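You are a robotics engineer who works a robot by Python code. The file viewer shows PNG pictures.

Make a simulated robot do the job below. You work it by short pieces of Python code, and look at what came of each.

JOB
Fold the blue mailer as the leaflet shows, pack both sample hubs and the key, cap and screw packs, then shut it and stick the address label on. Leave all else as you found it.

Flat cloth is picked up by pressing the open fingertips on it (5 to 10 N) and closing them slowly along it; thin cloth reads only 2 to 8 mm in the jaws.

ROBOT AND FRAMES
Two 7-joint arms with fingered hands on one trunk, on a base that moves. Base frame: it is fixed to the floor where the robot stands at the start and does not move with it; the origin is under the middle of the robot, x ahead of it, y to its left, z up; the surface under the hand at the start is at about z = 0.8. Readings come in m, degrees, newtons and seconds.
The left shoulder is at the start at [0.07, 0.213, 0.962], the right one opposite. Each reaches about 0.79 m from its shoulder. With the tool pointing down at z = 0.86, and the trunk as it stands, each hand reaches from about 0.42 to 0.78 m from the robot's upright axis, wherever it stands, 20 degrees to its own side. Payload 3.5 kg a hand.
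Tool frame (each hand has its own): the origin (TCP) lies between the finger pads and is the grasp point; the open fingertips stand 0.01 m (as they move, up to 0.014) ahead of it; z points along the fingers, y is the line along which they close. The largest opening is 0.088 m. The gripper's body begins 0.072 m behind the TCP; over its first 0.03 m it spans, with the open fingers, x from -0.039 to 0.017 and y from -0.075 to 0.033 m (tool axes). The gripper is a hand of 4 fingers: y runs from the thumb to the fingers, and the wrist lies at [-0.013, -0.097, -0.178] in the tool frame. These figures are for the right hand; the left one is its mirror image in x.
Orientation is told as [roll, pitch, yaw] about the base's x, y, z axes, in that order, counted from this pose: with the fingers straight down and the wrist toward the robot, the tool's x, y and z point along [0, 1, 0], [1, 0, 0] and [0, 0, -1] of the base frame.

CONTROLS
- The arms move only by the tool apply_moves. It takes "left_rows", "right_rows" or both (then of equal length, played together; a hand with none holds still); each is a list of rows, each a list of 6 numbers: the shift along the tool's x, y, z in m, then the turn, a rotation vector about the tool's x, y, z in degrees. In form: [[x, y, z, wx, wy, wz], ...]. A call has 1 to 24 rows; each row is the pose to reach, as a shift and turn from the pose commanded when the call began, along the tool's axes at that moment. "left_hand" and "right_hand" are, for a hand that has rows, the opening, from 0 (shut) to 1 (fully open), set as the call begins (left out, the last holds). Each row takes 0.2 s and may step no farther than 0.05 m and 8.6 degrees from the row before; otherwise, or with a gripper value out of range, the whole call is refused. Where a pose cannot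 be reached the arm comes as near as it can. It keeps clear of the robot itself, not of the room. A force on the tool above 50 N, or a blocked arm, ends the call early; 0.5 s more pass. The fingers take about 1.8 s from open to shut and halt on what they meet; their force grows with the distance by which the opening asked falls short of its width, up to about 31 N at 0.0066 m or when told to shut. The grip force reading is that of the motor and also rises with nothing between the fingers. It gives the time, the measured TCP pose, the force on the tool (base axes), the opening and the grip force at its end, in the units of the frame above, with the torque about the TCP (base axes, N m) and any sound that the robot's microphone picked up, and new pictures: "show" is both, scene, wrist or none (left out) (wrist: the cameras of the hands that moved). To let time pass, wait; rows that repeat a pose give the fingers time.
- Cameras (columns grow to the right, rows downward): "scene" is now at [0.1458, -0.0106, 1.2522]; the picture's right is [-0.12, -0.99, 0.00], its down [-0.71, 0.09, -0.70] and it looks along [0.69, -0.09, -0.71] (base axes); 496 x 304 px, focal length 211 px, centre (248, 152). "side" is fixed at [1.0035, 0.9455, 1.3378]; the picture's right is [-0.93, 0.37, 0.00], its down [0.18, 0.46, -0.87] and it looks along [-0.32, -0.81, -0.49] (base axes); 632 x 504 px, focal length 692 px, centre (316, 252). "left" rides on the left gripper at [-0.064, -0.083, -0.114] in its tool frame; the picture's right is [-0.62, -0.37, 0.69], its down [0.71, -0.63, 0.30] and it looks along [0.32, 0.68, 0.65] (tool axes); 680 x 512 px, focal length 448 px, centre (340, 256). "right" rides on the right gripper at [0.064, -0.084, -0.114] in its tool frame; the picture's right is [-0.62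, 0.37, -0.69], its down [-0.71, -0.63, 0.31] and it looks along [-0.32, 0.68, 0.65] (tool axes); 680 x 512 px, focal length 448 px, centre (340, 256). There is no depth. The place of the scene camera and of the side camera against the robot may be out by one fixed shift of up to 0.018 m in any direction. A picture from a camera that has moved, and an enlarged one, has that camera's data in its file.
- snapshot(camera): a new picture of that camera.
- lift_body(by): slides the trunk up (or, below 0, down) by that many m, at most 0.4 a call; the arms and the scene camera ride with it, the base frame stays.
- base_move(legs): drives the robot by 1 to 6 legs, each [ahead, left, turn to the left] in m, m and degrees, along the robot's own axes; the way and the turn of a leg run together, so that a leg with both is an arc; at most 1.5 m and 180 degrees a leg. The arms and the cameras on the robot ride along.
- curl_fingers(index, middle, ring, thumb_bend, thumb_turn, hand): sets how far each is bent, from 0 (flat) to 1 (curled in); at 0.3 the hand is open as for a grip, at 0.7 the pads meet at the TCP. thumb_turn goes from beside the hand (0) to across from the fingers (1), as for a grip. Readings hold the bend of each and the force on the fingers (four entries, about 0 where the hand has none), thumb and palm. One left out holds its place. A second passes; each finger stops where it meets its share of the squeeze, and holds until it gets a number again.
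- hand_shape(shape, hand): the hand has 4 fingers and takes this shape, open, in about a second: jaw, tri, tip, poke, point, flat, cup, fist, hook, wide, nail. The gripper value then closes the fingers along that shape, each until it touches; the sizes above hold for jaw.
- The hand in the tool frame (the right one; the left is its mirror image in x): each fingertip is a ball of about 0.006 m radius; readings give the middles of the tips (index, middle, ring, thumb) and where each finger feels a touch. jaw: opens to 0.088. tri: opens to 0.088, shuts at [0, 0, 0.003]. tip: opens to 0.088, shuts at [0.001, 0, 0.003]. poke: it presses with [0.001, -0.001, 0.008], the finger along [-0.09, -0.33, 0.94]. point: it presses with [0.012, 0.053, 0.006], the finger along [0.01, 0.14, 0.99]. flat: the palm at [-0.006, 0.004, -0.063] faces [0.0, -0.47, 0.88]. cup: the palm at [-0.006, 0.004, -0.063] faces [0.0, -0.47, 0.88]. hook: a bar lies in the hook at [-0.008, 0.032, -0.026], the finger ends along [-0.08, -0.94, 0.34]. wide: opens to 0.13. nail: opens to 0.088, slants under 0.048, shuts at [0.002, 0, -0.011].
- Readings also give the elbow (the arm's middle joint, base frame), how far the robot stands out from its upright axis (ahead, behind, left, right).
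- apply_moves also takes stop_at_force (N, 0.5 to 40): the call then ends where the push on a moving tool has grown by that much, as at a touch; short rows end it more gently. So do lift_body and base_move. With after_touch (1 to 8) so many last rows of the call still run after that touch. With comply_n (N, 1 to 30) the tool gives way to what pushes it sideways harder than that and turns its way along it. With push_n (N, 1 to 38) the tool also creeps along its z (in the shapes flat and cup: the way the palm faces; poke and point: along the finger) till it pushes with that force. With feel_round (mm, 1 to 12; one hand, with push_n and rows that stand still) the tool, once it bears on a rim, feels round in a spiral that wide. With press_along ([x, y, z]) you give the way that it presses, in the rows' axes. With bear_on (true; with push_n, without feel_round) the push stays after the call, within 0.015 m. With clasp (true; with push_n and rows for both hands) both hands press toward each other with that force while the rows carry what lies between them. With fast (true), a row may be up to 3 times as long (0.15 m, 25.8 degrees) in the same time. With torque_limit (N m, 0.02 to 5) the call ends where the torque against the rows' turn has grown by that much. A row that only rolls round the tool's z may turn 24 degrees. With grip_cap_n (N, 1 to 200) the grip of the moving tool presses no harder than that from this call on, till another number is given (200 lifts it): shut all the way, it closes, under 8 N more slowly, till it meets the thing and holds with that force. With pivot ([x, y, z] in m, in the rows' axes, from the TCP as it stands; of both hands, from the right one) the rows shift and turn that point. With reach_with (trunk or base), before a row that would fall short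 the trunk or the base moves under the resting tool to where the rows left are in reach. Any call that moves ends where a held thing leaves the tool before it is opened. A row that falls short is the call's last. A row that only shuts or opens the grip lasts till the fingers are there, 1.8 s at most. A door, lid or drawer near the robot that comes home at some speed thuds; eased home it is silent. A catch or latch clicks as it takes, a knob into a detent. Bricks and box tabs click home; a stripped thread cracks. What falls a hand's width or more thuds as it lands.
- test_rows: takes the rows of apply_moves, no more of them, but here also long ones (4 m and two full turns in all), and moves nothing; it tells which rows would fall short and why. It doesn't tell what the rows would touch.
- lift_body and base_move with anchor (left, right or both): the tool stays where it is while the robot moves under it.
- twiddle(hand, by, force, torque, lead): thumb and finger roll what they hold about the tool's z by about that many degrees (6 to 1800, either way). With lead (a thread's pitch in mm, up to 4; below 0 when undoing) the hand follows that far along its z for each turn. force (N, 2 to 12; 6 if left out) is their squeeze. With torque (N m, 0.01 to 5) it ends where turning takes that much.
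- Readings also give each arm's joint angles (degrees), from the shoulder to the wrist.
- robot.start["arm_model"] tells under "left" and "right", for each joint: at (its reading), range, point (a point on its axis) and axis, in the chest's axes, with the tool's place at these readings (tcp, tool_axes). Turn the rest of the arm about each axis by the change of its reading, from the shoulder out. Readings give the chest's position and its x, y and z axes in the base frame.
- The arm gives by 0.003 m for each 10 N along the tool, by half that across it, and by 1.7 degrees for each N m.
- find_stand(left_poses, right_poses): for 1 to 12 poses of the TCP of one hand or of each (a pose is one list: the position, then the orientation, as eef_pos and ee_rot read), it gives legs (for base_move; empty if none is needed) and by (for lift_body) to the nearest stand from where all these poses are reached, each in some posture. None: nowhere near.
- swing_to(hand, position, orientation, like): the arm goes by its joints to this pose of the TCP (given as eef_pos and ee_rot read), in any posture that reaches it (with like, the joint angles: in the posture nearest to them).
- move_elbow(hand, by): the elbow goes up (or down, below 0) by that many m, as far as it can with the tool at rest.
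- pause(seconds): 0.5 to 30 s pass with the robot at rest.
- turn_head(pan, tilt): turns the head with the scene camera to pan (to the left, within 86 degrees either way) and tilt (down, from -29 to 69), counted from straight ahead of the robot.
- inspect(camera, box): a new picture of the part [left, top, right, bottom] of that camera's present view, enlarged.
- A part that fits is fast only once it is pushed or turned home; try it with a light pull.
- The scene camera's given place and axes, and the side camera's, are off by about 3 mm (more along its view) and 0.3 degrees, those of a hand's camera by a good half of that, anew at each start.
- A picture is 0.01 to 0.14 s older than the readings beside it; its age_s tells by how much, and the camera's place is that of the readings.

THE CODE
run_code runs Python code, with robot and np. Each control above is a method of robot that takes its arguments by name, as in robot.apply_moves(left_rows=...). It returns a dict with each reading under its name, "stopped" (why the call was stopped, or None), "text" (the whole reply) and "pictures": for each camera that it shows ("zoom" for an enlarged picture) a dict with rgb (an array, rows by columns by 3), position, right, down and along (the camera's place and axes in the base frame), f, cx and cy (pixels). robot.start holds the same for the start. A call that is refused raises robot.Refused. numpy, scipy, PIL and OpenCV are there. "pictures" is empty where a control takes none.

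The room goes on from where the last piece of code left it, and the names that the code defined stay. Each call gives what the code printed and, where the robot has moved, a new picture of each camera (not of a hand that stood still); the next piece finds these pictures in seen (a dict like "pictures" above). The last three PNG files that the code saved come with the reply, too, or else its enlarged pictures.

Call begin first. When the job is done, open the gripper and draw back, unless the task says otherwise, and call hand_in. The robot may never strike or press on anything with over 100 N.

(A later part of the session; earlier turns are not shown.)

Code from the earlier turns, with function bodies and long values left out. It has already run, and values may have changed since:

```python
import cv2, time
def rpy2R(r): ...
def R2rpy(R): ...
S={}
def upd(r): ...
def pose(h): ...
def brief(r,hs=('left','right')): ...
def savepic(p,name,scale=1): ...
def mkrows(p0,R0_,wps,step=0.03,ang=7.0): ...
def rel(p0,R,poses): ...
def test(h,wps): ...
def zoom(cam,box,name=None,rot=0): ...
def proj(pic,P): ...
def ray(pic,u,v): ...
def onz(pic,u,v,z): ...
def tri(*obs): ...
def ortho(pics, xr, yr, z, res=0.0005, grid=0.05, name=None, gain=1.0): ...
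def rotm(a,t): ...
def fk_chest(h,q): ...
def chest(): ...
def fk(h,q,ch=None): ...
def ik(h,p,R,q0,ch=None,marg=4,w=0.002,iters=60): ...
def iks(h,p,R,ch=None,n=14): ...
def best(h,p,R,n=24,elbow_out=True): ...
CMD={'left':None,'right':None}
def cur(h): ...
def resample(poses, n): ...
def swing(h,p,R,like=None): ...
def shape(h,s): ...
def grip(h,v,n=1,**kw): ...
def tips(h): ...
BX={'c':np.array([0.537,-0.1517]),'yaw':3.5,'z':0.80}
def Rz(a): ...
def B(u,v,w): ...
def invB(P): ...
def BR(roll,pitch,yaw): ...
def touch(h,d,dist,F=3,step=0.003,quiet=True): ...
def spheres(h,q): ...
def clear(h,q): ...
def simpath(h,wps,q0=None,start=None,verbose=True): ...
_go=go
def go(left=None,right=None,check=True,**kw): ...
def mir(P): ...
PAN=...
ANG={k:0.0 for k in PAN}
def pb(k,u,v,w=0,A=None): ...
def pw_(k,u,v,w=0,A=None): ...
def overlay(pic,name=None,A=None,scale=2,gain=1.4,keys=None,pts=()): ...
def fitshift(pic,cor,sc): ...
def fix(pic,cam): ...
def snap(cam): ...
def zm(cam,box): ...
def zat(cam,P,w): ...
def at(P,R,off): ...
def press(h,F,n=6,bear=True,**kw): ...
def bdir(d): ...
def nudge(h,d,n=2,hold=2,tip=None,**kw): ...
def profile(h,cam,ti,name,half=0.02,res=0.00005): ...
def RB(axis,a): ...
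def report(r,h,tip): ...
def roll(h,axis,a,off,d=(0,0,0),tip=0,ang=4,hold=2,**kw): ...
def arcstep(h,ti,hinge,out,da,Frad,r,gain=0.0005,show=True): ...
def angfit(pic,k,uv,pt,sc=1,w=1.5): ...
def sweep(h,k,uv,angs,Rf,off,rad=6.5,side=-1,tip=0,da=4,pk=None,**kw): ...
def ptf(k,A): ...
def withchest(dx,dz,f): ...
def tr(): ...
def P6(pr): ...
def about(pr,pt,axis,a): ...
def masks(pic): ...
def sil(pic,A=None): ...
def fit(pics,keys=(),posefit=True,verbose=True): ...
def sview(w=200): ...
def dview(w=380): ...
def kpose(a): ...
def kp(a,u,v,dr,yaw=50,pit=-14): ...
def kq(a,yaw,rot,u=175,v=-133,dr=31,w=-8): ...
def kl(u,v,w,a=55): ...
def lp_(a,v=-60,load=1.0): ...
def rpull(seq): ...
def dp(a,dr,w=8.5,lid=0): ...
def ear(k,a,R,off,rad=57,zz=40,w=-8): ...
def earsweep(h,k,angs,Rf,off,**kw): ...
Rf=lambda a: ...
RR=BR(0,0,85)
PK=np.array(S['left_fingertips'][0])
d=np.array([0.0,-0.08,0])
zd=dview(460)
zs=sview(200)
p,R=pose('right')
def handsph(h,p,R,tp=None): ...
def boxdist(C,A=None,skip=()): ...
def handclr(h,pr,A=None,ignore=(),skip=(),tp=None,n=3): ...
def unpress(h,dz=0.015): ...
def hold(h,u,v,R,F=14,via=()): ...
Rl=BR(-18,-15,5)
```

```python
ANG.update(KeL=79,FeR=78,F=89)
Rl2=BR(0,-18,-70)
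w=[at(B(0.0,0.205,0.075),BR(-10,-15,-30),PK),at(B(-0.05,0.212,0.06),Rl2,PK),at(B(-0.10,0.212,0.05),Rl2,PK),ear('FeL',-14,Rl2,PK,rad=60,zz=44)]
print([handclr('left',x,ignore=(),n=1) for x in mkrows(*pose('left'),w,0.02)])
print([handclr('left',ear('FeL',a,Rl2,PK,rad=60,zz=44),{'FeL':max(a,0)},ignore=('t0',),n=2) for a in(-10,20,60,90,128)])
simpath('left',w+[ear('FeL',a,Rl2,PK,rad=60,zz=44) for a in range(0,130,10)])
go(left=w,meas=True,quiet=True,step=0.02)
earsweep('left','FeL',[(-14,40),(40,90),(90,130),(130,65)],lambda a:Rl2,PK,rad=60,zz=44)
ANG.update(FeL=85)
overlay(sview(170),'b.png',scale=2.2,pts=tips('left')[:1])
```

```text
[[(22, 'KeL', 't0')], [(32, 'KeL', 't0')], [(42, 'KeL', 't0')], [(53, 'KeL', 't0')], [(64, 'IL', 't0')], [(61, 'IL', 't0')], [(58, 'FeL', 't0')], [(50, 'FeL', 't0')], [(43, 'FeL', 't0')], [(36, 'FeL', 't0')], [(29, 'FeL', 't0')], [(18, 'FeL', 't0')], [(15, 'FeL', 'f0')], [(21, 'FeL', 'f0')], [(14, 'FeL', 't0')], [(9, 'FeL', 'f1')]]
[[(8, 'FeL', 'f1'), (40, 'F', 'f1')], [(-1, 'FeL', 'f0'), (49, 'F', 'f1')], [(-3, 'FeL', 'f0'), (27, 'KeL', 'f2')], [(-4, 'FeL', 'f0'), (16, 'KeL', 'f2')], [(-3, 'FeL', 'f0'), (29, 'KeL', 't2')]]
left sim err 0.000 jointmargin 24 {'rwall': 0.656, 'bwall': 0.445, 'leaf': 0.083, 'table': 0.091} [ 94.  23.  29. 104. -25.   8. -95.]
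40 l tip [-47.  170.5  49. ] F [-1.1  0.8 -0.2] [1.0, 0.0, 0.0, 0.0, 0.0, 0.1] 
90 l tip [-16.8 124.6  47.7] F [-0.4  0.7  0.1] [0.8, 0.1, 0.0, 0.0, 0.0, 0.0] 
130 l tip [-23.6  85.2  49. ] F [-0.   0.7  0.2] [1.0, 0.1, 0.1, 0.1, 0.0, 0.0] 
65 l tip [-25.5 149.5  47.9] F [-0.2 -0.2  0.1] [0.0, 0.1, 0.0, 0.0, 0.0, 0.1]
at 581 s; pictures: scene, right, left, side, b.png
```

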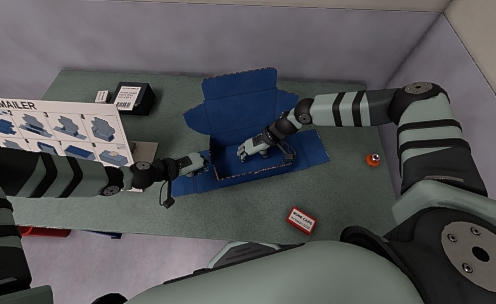

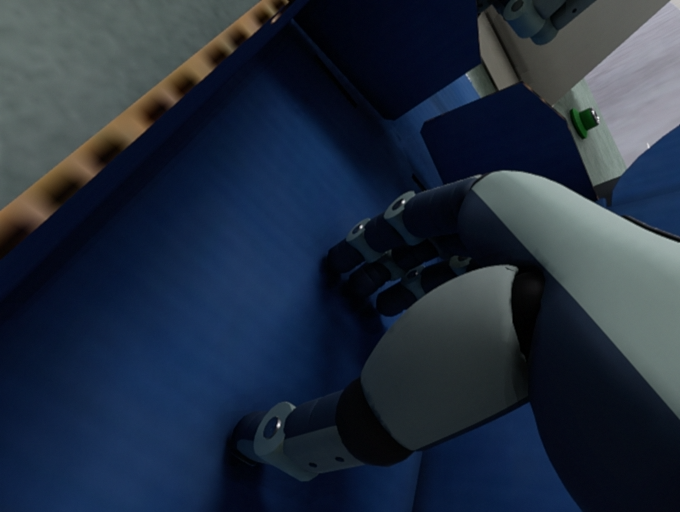

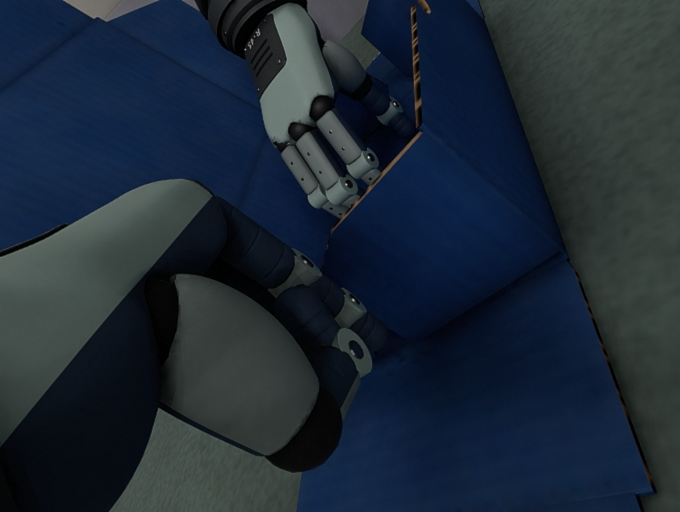

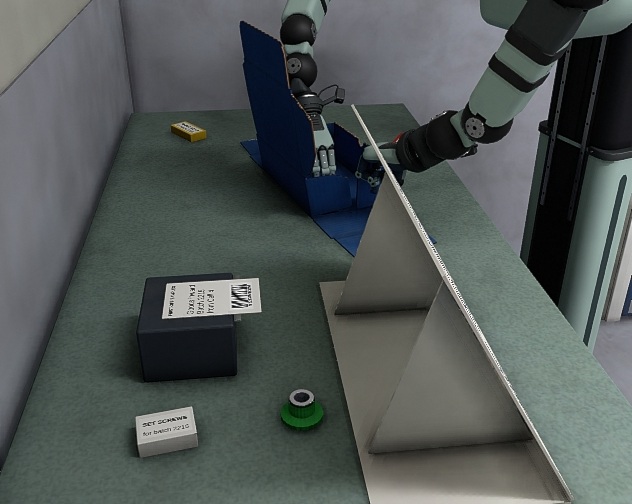

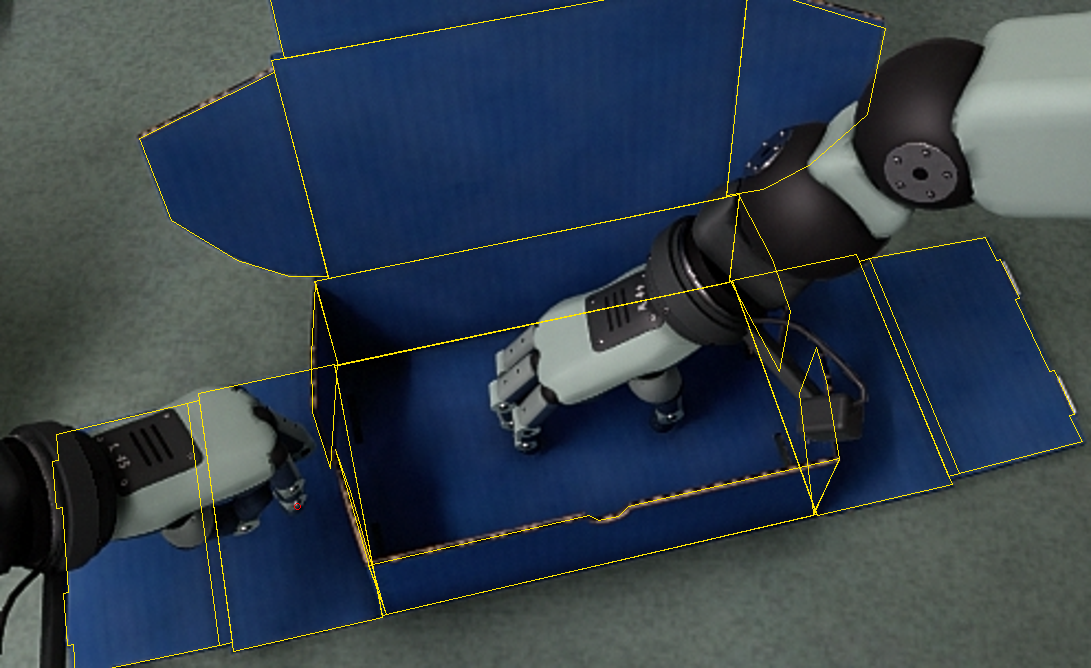

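```python
unpress('right')
go(right=[(B(-0.005,-0.02,0.11),RR),(B(-0.02,-0.17,0.15),BR(0,-15,70))],left=[at(B(-0.025,0.16,0.11),Rl2,PK),(B(-0.01,0.12,0.14),BR(0,0,-80))],meas=True,quiet=True)
shape('left','jaw');grip('left',0.7,2);RL=BR(0,0,-85)
hold('left',-0.005,0.04,RL,18,via=[(B(-0.005,0.04,0.12),RL)])
shape('right','point');r=upd(robot.curl_fingers(thumb_bend=1.0,thumb_turn=1.0,hand='right'));PT=np.array(S['right_fingertips'][0]);print(PT)
r=upd(robot.turn_head(pan=-10,tilt=62))
zd=dview(460);zs=sview(200);fit([zd,zs],['K']);overlay(zs,'a.png',scale=2.2)
Rf=lambda a:BR(0,-25,72)
go(right=[at(B(-0.03,-0.17,0.10),Rf(0),PT),ear('FeR',60,Rf(0),PT)],meas=True,quiet=True,step=0.02)
earsweep('right','FeR',[(60,132),(132,65)],Rf,PT)
go(right=[ear('KeR',60,Rf(0),PT)],quiet=True,step=0.02)
earsweep('right','KeR',[(60,132),(132,60)],lambda a:BR(0,-25,64),PT)
ANG.update(FeR=88,KeR=88)
overlay(sview(170),'b.png',scale=2.2)
```

```text
t 594.2 stopped: None
  left [0.5447, -0.1205, 0.8111] [-0.2, -0.4, -82.3] F [-2.6, 0.9, 16.9] gap 0.0604 ff [0.2, 7.6, 0.0, 0.0, 8.8, 0.1] q [94.9, -1.0, 29.1, 83.4, -8.3, -7.3, -81.7]
   left joints allow a turn about the tool's z of: [80.0, -110.0] | stops so far: 1
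[0.0119 0.0519 0.0006]
fit c [ 0.5502 -0.1579] yaw 2.94 {'K': 82.7} cost 1637
132 r tip [-28.8 -86.6  44.6] F [ 0.3 -0.8  0.2] [0.9, 0.1, 0.0, 0.0, 0.0, 0.0] 
65 r tip [ -30.2 -150.2   45.7] F [-0.3  0.2  0. ] [0.0, 0.1, 0.1, 0.1, 0.1, 0.1] 
132 r tip [ 35.5 -87.3  50.9] F [-0.4 -1.2 -0. ] [1.0, 0.1, 0.0, 0.1, 0.0, 0.1] 
60 r tip [  38.6 -153.7   52.2] F [ 0.1 -0.1 -0.1] [0.1, 0.1, 0.0, 0.0, 0.1, 0.1]
at 612 s; pictures: scene, right, left, side, a.png, b.png
```

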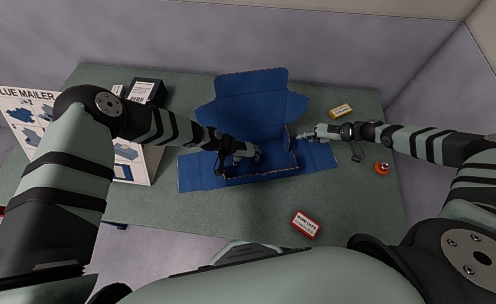

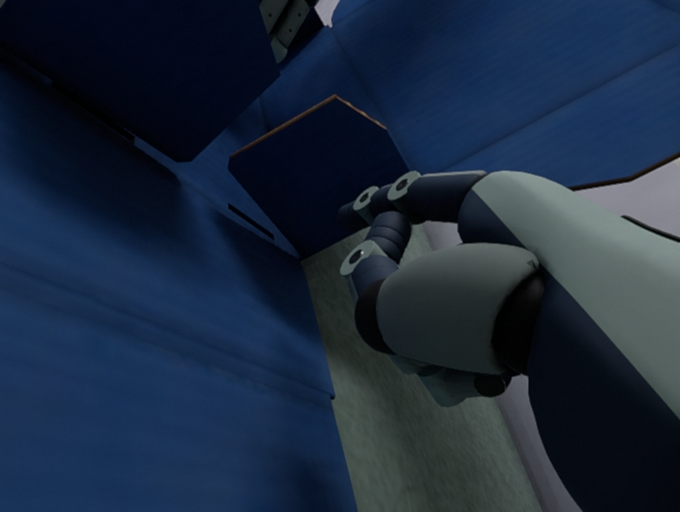

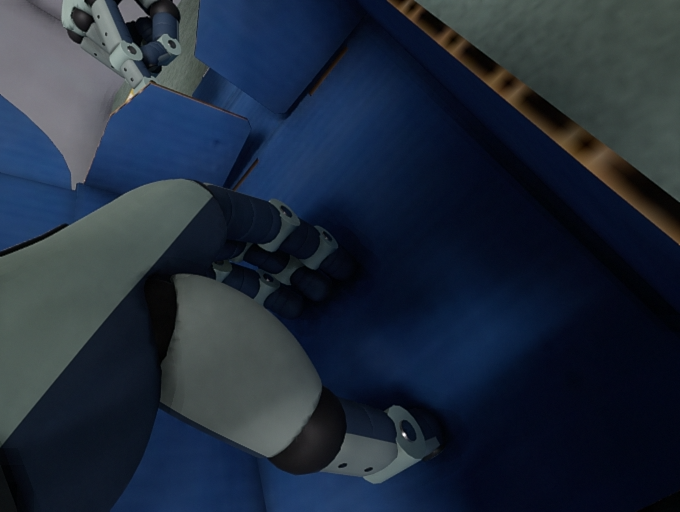

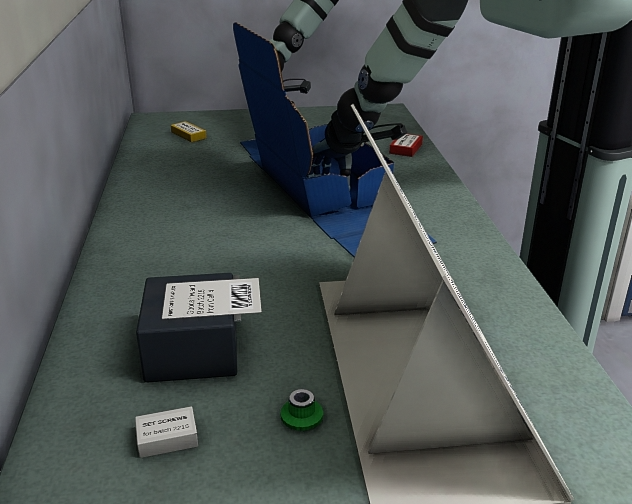

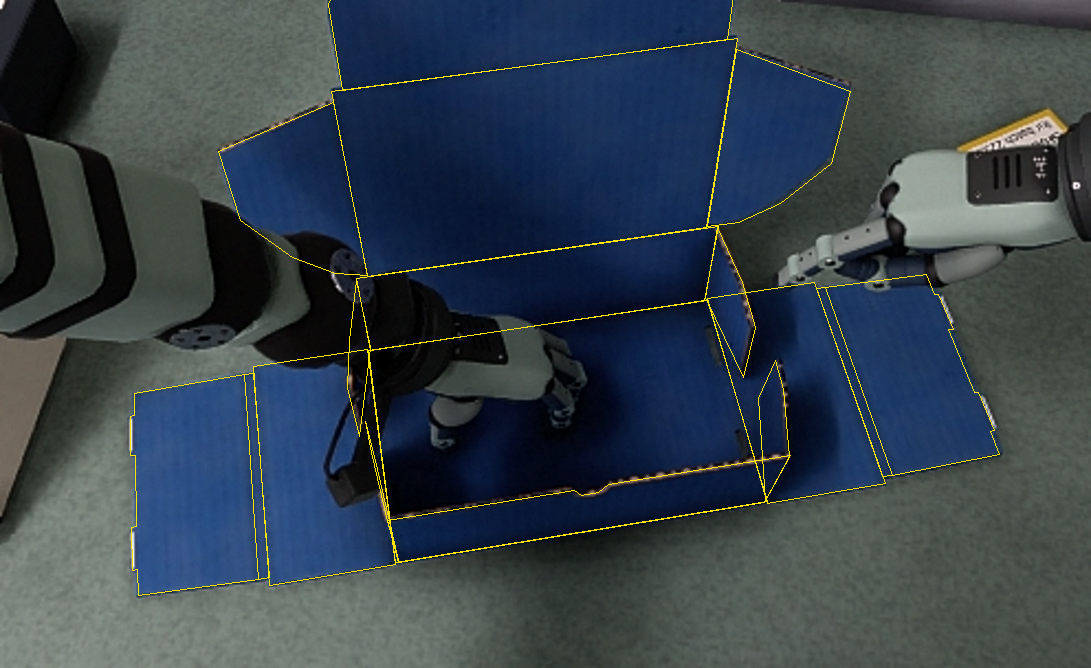

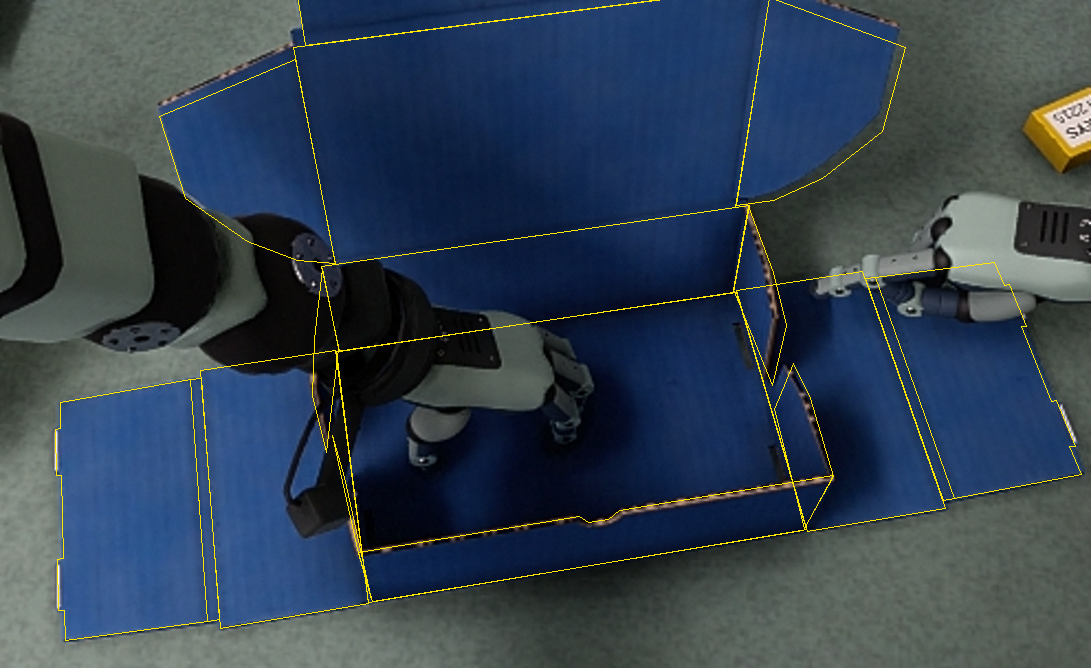

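```python
go(right=[at(B(0.0,-0.22,0.09),BR(0,-20,60),PT)],quiet=True)
fit([dview(460),sview(200)],['K','lid'],posefit=False)
t0=S['clock'];r=upd(robot.pause(seconds=30));print(t0,S['clock'])
zd=dview(460);fit([zd,sview(200)],['K','lid'],posefit=False)
overlay(zat('side',B(0.03,0.12,0.04),150),'a.png',scale=1.6,gain=2)
overlay(snap('right'),'b.png',scale=1.5,gain=1.8)
z=zat('right',B(0.0,-0.12,0.04),330);overlay(z,'c.png',scale=1.5,gain=2,keys=[])
```

```text
fit c [ 0.5502 -0.1579] yaw 2.94 {'K': 80.5, 'lid': -1.1} cost 1711
613.3 643.3
fit c [ 0.5502 -0.1579] yaw 2.94 {'K': 79.9, 'lid': -0.1} cost 1698
at 643 s; pictures: scene, right, side, a.png, b.png, c.png
```

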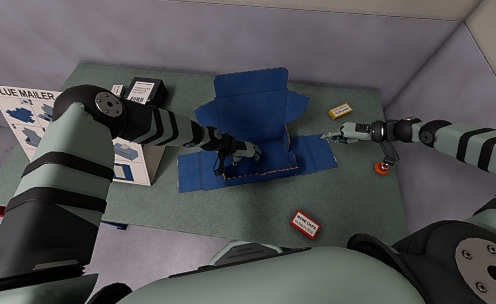

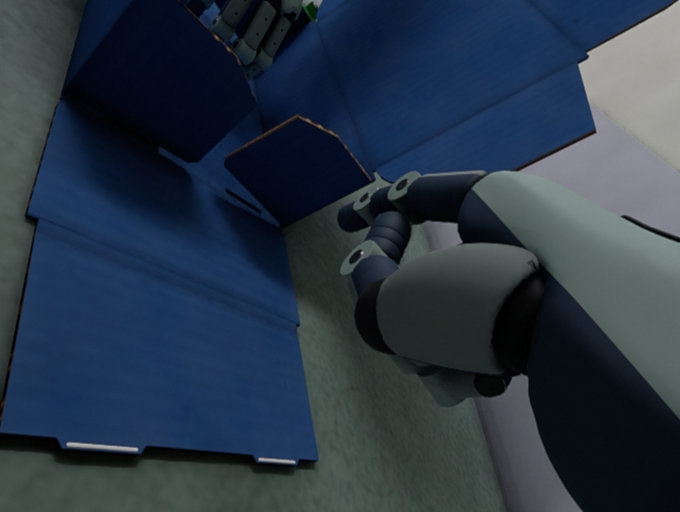

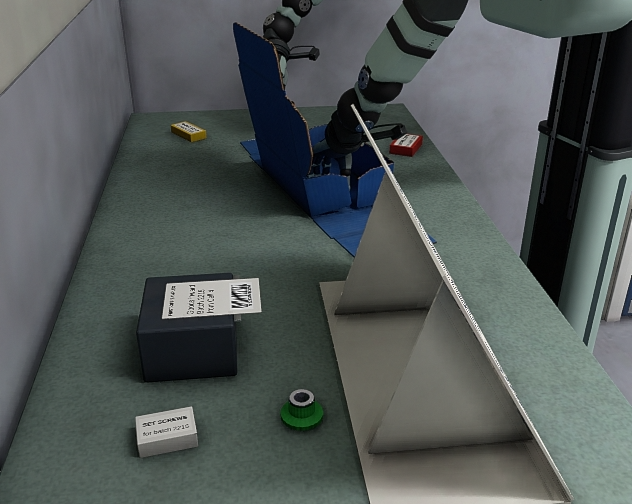

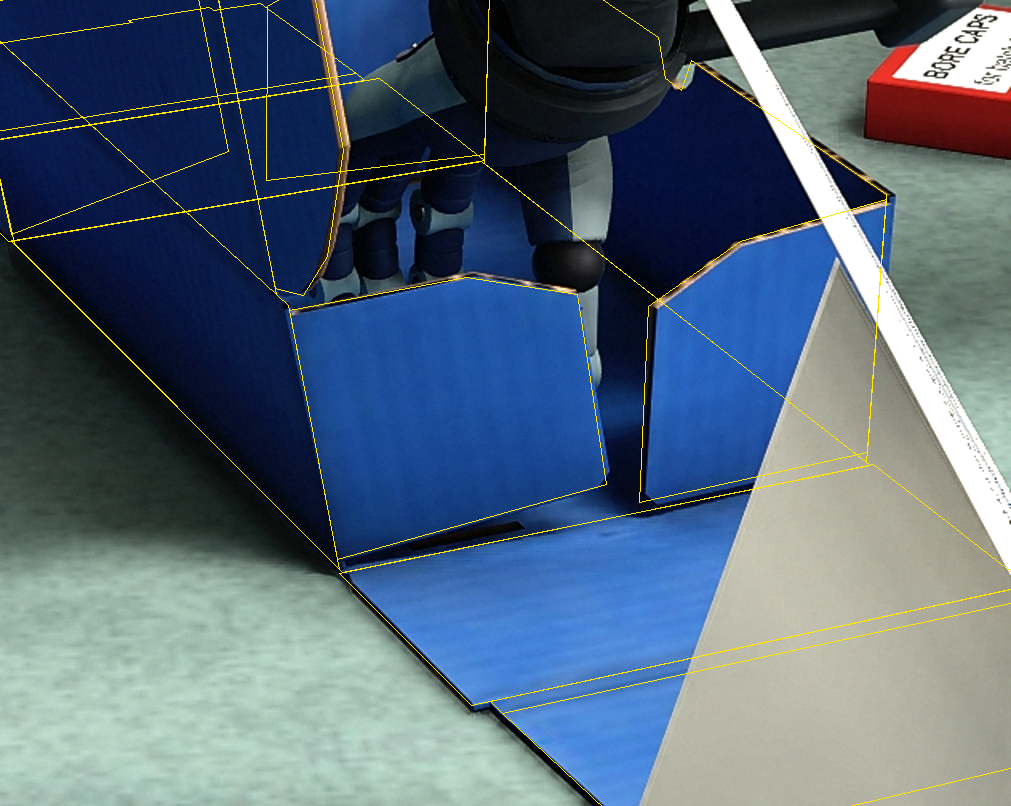

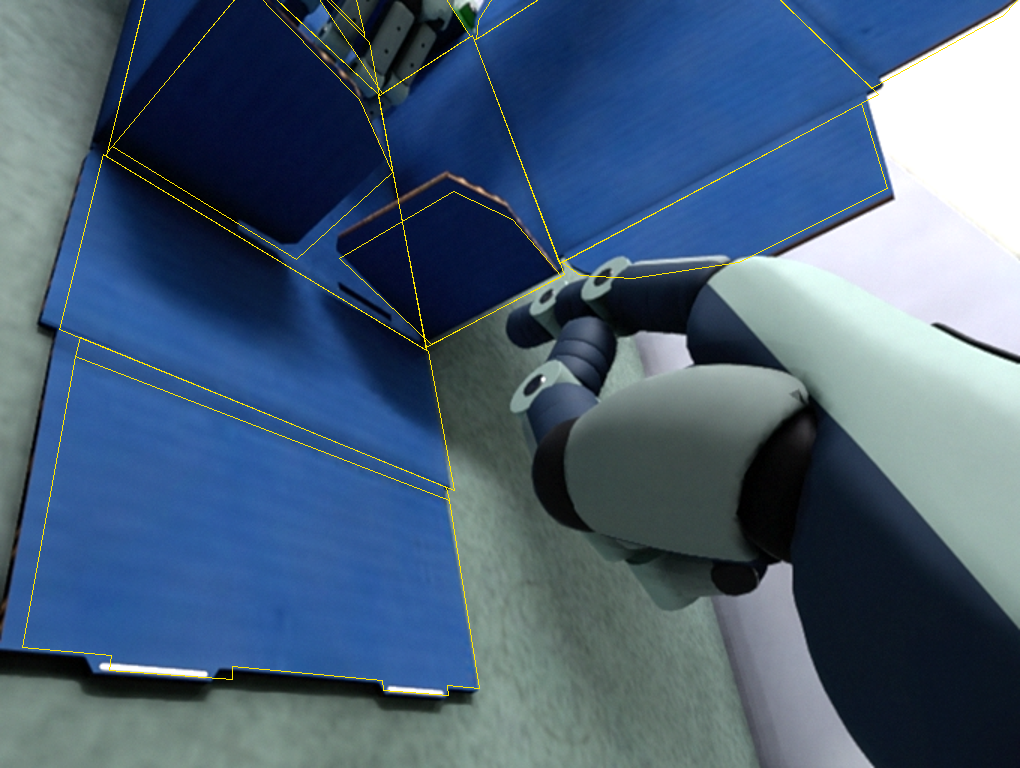

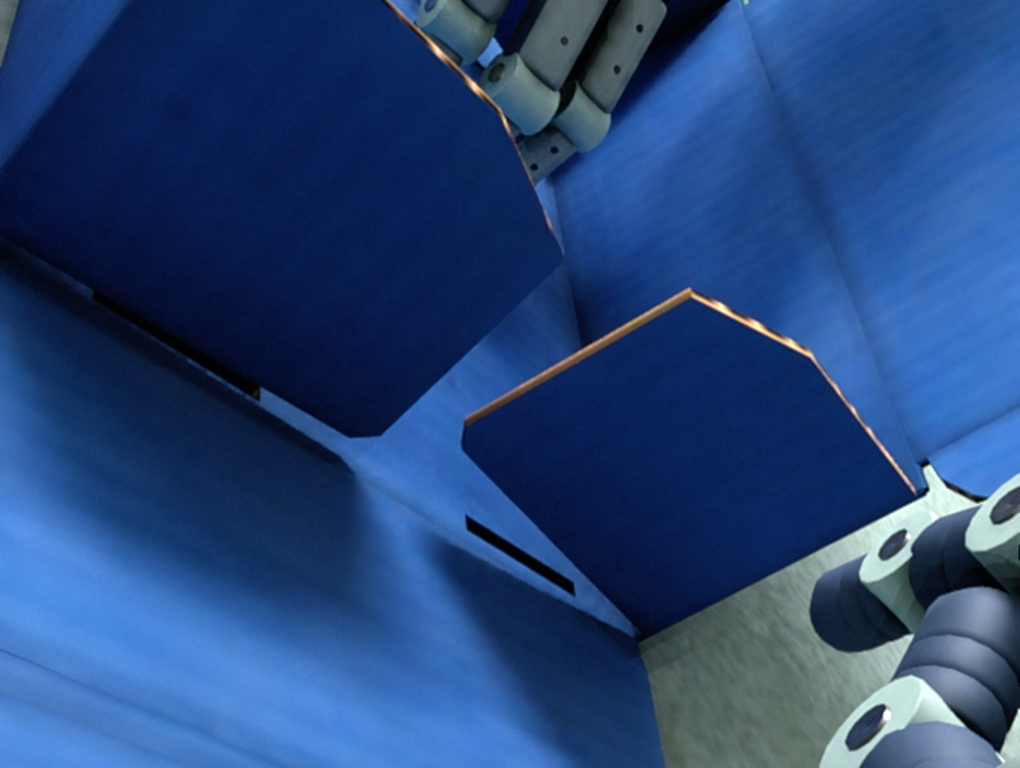

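```python
ANG.update(K=80,lid=-0.5,DR=17)
go(right=[at(B(0.03,-0.22,0.2),BR(0,-10,55),PT),(B(0.08,-0.17,0.27),BR(0,0,45))],meas=True,quiet=True)
shape('right','tip');grip('right',0.44,3);tp=np.array(S['right_fingertips']);print(tp);IXT=tp[0]
def dt(yaw,dz=0,w=-8.5): return at(pw_('lid',265,-119,w)+[0,0,dz],RB([0,1,0],10)@BR(0,0,yaw),IXT)
for y,dr in((42,17),(55,17),(70,2),(85,-13)): print(y,handclr('right',dt(y),{'DR':dr},n=4),invB(dt(y)[0]+dt(y)[1]@tp[3]))
print([handclr('right',dt(42,dz,-11),n=1) for dz in(0.06,0.04,0.02,0)])
simpath('right',[dt(42,0.06),dt(42),dt(85)])
```

```text
[[-0.0004  0.0258  0.0027]
 [-0.0082 -0.0036 -0.0393]
 [-0.0212 -0.0059 -0.0466]
 [-0.0002 -0.0258  0.0021]]
42 [(-1, 'lid', 'f0'), (2, 'DR', 'f0'), (2, 'T', 'f0'), (106, 'K', 't0')] [ 0.0826 -0.1534  0.1934]
55 [(-2, 'DR', 't3'), (-1, 'lid', 'f0'), (3, 'T', 'f0'), (106, 'K', 't0')] [ 0.0912 -0.1612  0.1919]
70 [(-1, 'DR', 't3'), (0, 'lid', 'f0'), (4, 'T', 'f0'), (106, 'K', 't0')] [ 0.103  -0.1674  0.1898]
85 [(-3, 'DR', 'f0'), (0, 'lid', 'f0'), (5, 'T', 'f0'), (106, 'K', 't0')] [ 0.1159 -0.1704  0.1876]
[[(4, 'T', 'f0')], [(3, 'T', 'f0')], [(2, 'DR', 't0')], [(1, 'lid', 'f0')]]
right sim err 0.000 jointmargin 22 {'rwall': 0.139, 'bwall': 0.181, 'leaf': 0.432, 'table': 0.231} [ 100.   25.   50.   42.   54.  -68. -138.]
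at 648 s; pictures: scene, right, side
```

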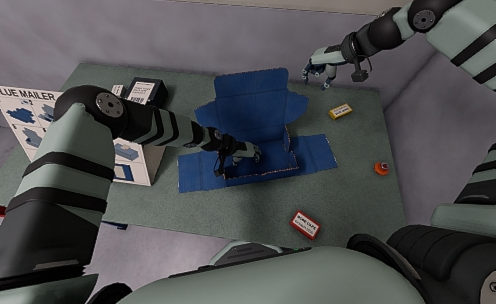

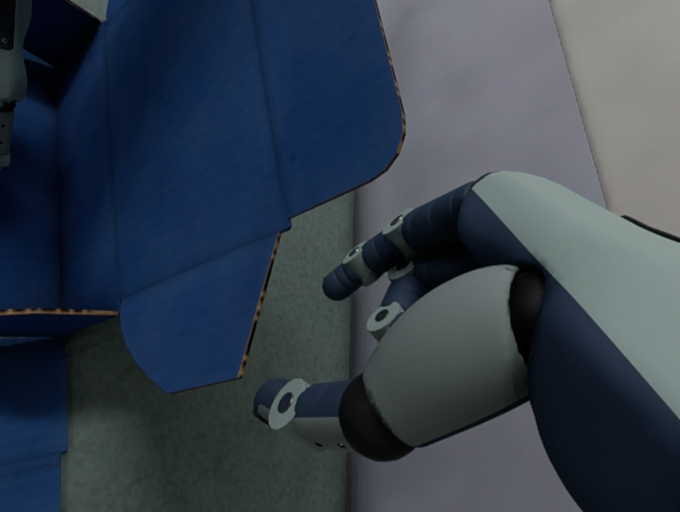

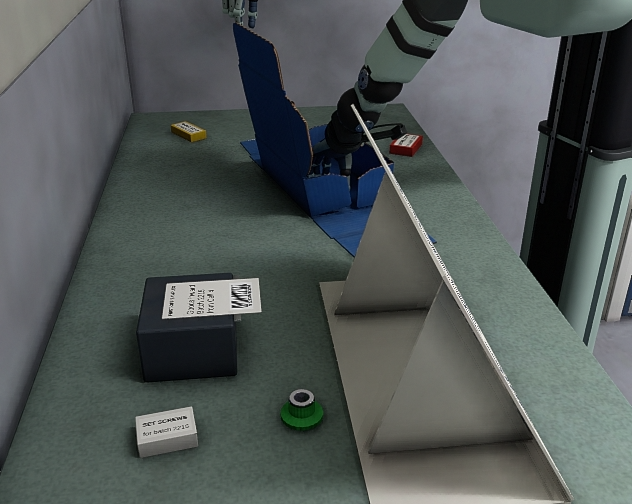

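```python
go(right=[dt(42,0.06,-13),dt(42,0.0,-11)],meas=True,quiet=True,step=0.015)
overlay(snap('right'),'a.png',scale=1.5,pts=tips('right'))
r=go(right=[dt(55),dt(70),dt(87)],hold=2,quiet=True,ang=5);report(r,'right',None)
r=go(right=[dt(62,0,-10)],hold=2,quiet=True,ang=5);report(r,'right',None)
go(right=[dt(60,0.06,-11)],quiet=True,step=0.015)
ANG['DR']=0
pr=snap('right');zs=sview(200);fit([dview(460),zs],['K','DR'],posefit=False)
overlay(pr,'b.png',scale=1.5)
```

```text
r tip [ 122.  -118.9  186.7  119.1 -170.5  187.5] F [-0.2  0.6  0.4] [1.2, 0.0, 0.1, 0.0, 1.3, 0.0] 
r tip [ 121.7 -119.4  186.7   97.4 -164.9  191.3] F [0.1 0.  0.2] [0.0, 0.0, 0.0, 0.1, 0.0, 0.0] 
fit c [ 0.5502 -0.1579] yaw 2.94 {'K': 80.7, 'DR': -1.5} cost 1606
at 656 s; pictures: scene, right, side, a.png, b.png
```

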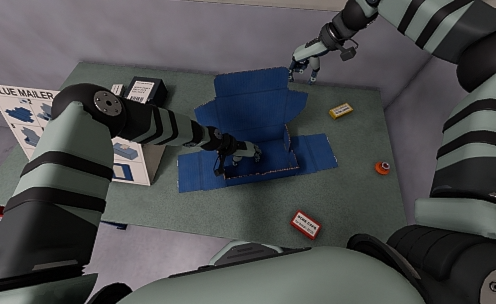

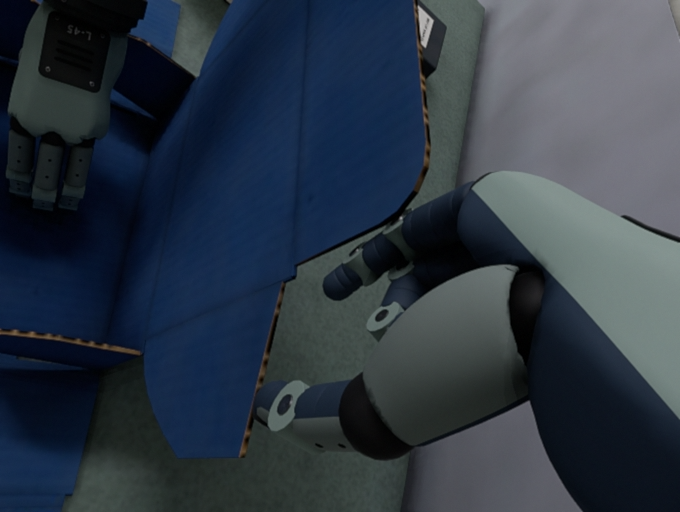

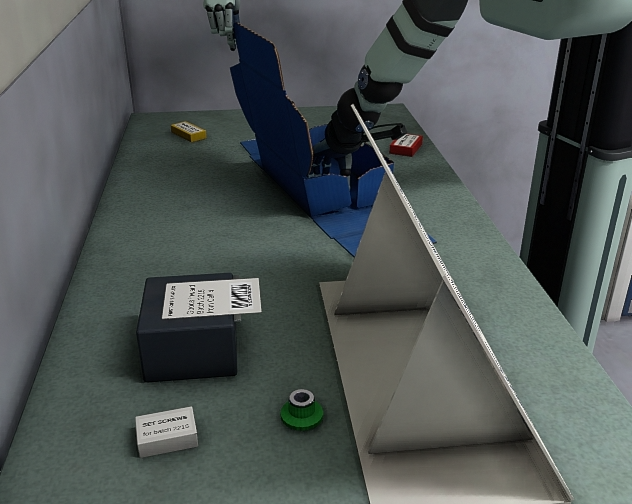

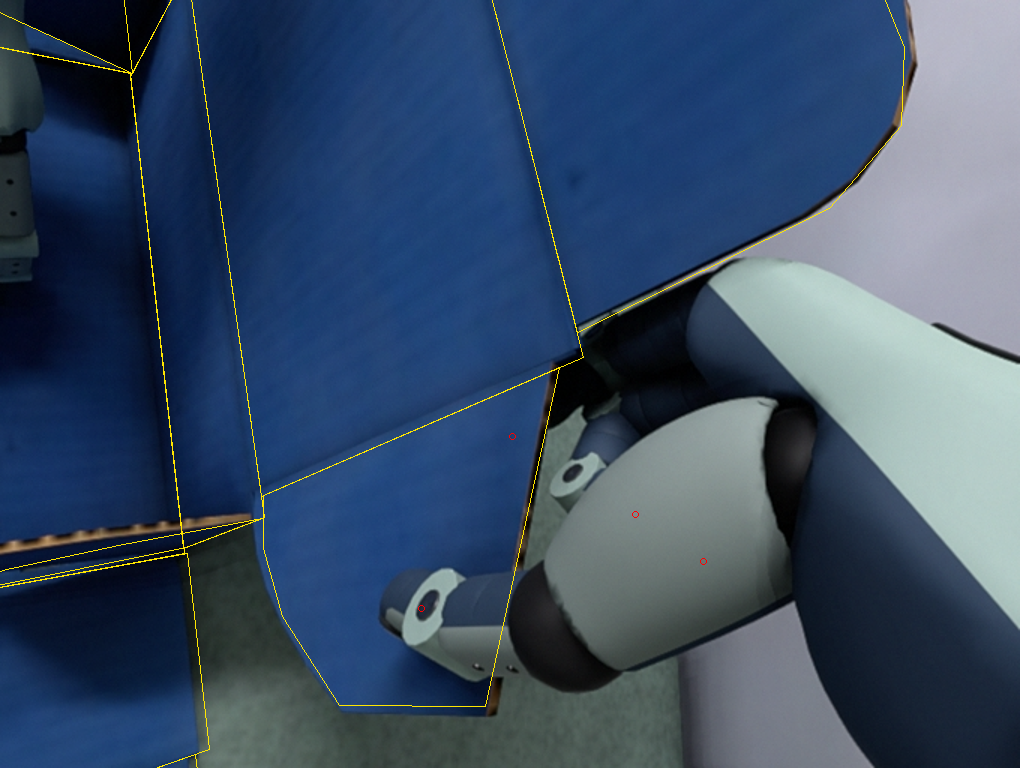

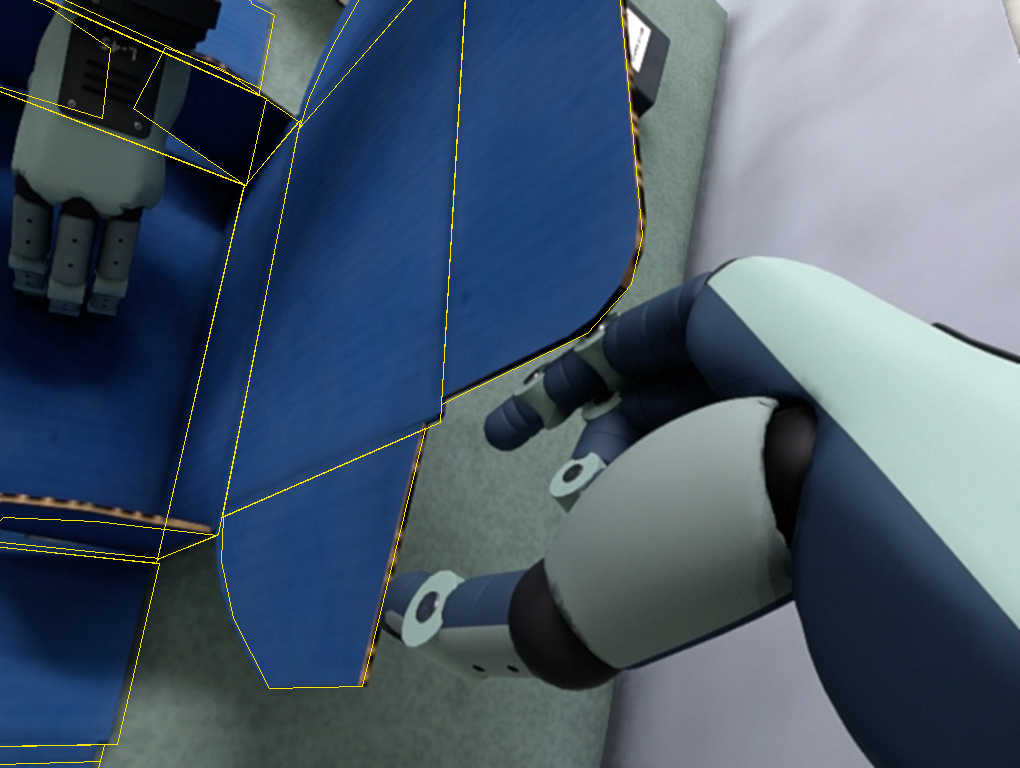

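```python
ANG.update(DR=-1,KeR=92,K=80.5)
go(right=[(B(0.08,-0.22,0.27),BR(0,0,40)),(B(-0.01,-0.19,0.17),BR(0,-10,20))],meas=True,quiet=True)
shape('right','poke');grip('right',0,2);PKR=np.array(S['right_fingertips'][0])
Rf=lambda a:BR(np.interp(a,[-10,90],[16,0]),-12,10)
w0=ear('KeR',103,Rf(103),PKR,rad=55,zz=48,w=8)
print([handclr('right',ear('KeR',a,Rf(a),PKR,rad=55,zz=48,w=8),{'KeR':min(a,92)},ignore=('t0',),n=2) for a in(103,90,60,20,-8)])
go(right=[(w0[0]+[0,0,0.06],w0[1]),w0],meas=True,quiet=True,step=0.02)
earsweep('right','KeR',[(103,45),(45,-8),(-8,25)],Rf,PKR,rad=55,zz=48,w=8)
ANG['KeR']=8
go(right=[(B(0.0,-0.17,0.14),BR(0,-5,40))],quiet=True)
zs=sview(200);fit([dview(460),zs,snap('right')],['K','KeR'],posefit=False);overlay(zs,'a.png',scale=2.2)
```

```text
[[(12, 'KeR', 'f1'), (20, 'lid', 'f1')], [(3, 'KeR', 'f0'), (22, 'FeR', 'th')], [(-1, 'KeR', 'f0'), (19, 'DR', 'f1')], [(-4, 'KeR', 'f0'), (14, 'DR', 'f1')], [(-3, 'KeR', 'f0'), (5, 'DR', 'f0')]]
45 r tip [  45.1 -152.9   54. ] F [-0.4  0.1  0.1] [0.0, 0.7, 0.0, 0.0, 0.0, 0.0] 
-8 r tip [  86.  -172.9   48.8] F [-0.3 -0.2  0. ] [0.1, 0.0, 0.1, 0.0, 0.1, 0.0] 
25 r tip [  52.8 -164.4   53.8] F [ 0.2 -0.1 -0.1] [0.0, 0.1, 0.0, 0.0, 0.0, 0.1] 
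fit c [ 0.5502 -0.1579] yaw 2.94 {'K': 75.0, 'KeR': 12.1} cost 26255
at 671 s; pictures: scene, right, side, a.png
```

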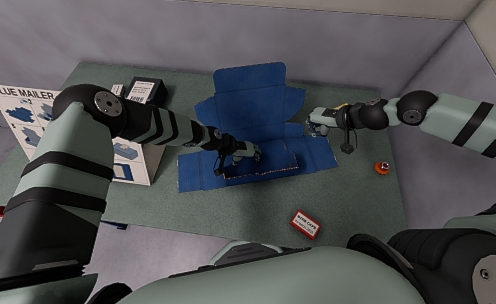

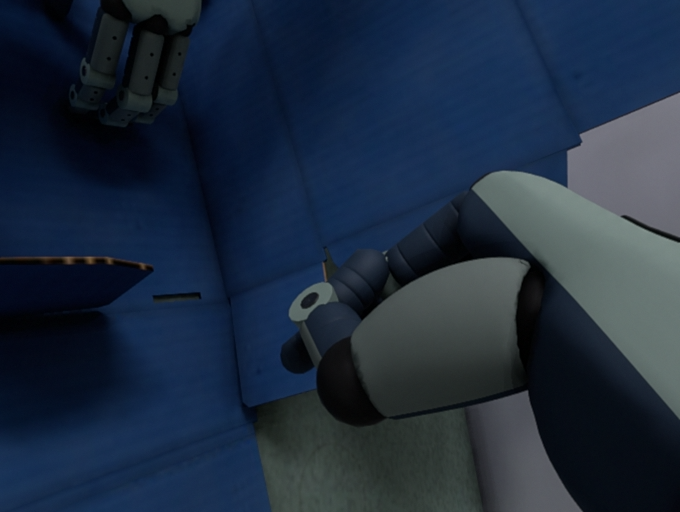

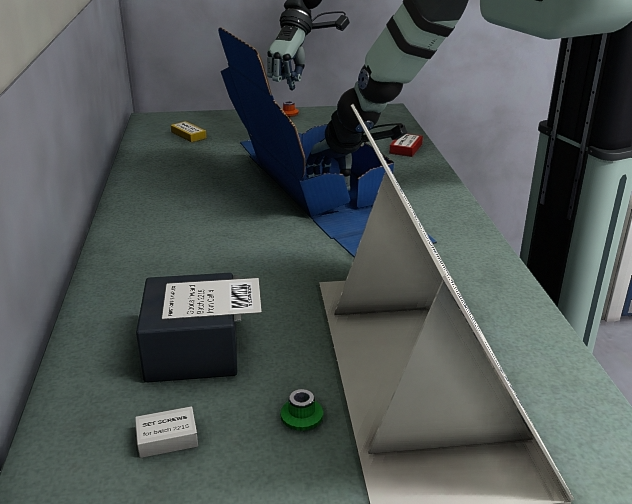

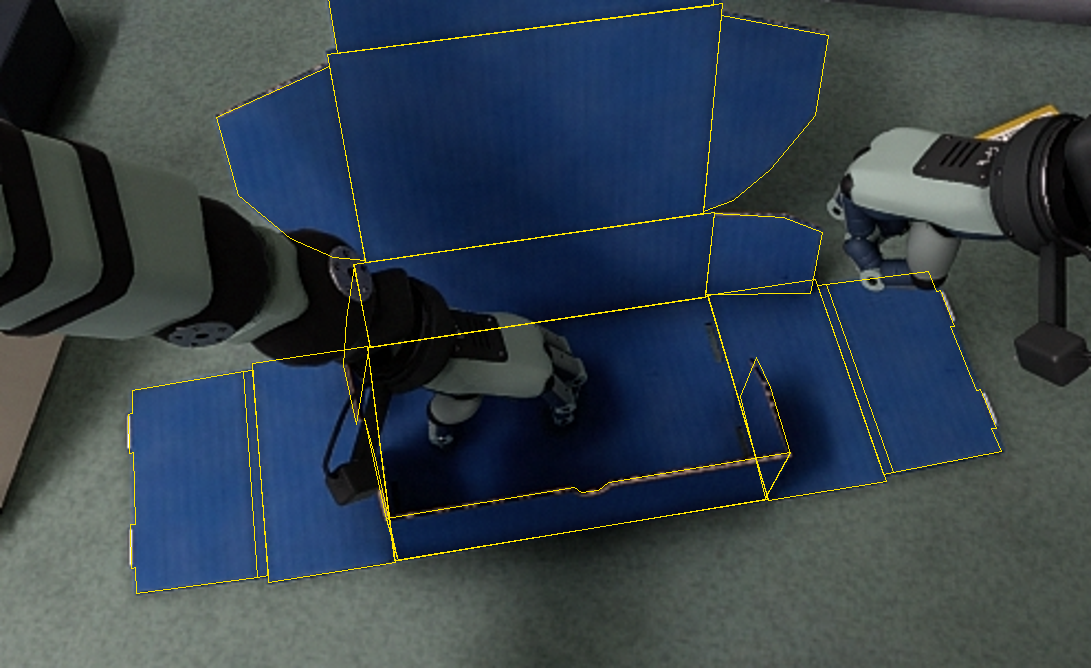

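```python
unpress('left')
go(left=[(B(-0.005,0.04,0.11),RL),(B(-0.01,0.15,0.15),BR(0,-5,-30))],meas=True,quiet=True)
shape('left','poke');grip('left',0,2);PK=np.array(S['left_fingertips'][0])
shape('right','jaw');grip('right',0.7,2);RR=BR(0,0,85)
hold('right',-0.005,-0.03,RR,13,via=[(B(-0.01,-0.10,0.14),RR),(B(-0.005,-0.03,0.12),RR)])
Rf=lambda a:BR(-np.interp(a,[-10,90],[16,0]),-14,-5)
w0=ear('KeL',97,Rf(97),PK,rad=55,zz=48,w=8)
go(left=[(w0[0]+[0,0,0.06],w0[1]),w0],meas=True,quiet=True,step=0.02)
earsweep('left','KeL',[(97,45),(45,-12),(-12,25)],Rf,PK,rad=55,zz=48,w=8)
ANG['KeL']=8
go(left=[(B(-0.02,0.18,0.14),BR(0,-5,-50))],quiet=True)
zs=sview(200);fit([dview(460),zs],['K','KeL']);overlay(zs,'a.png',scale=2.2)
```

```text
!! stop/short
t 672.1 stopped: stopped in row 3 (left hand): the held thing left the tool; the commanded pose is now the measured one
  left [0.5441, -0.1185, 0.8161] [-0.5, -0.1, -82.1] F [-0.3, 0.6, 0.4] gap 0.0612 ff [0.0, 0.1, 0.0, 0.0, 0.0, 0.0] q [96.1, -0.6, 29.0, 84.8, -8.2, -7.1, -81.3]
   left joints allow a turn about the tool's z of: [80.0, -110.0] | stops so far: 1 | stopped in row 3 (left hand): the held thing left the tool; the commanded pose is now the measured one
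t 688.9 stopped: None
  right [0.5459, -0.1863, 0.8115] [-0.3, -0.4, 88.0] F [-1.2, -1.4, 13.4] gap 0.0615 ff [0.1, 6.6, 0.0, 0.1, 6.2, 0.0] q [80.8, 42.2, 61.8, 93.7, 25.0, -12.1, -123.5]
   right joints allow a turn about the tool's z of: [90.0, -120.0] | stops so far: 1
45 l tip [ 47.7 150.6  60.9] F [-0.3 -0.2  0.2] [0.2, 0.0, 0.1, 0.0, 0.0, 0.1] 
-12 l tip [ 94.8 171.7  48.6] F [-0.8 -0.1  0.3] [1.1, 0.1, 0.0, 0.1, 0.0, 0.1] 
25 l tip [ 61.1 163.9  55.9] F [0.1 0.1 0. ] [0.1, 0.0, 0.0, 0.0, 0.0, 0.0] 
fit c [ 0.5504 -0.1581] yaw 2.99 {'K': 75.1, 'KeL': 11.6} cost 3218
at 699 s; pictures: scene, right, left, side, a.png
```

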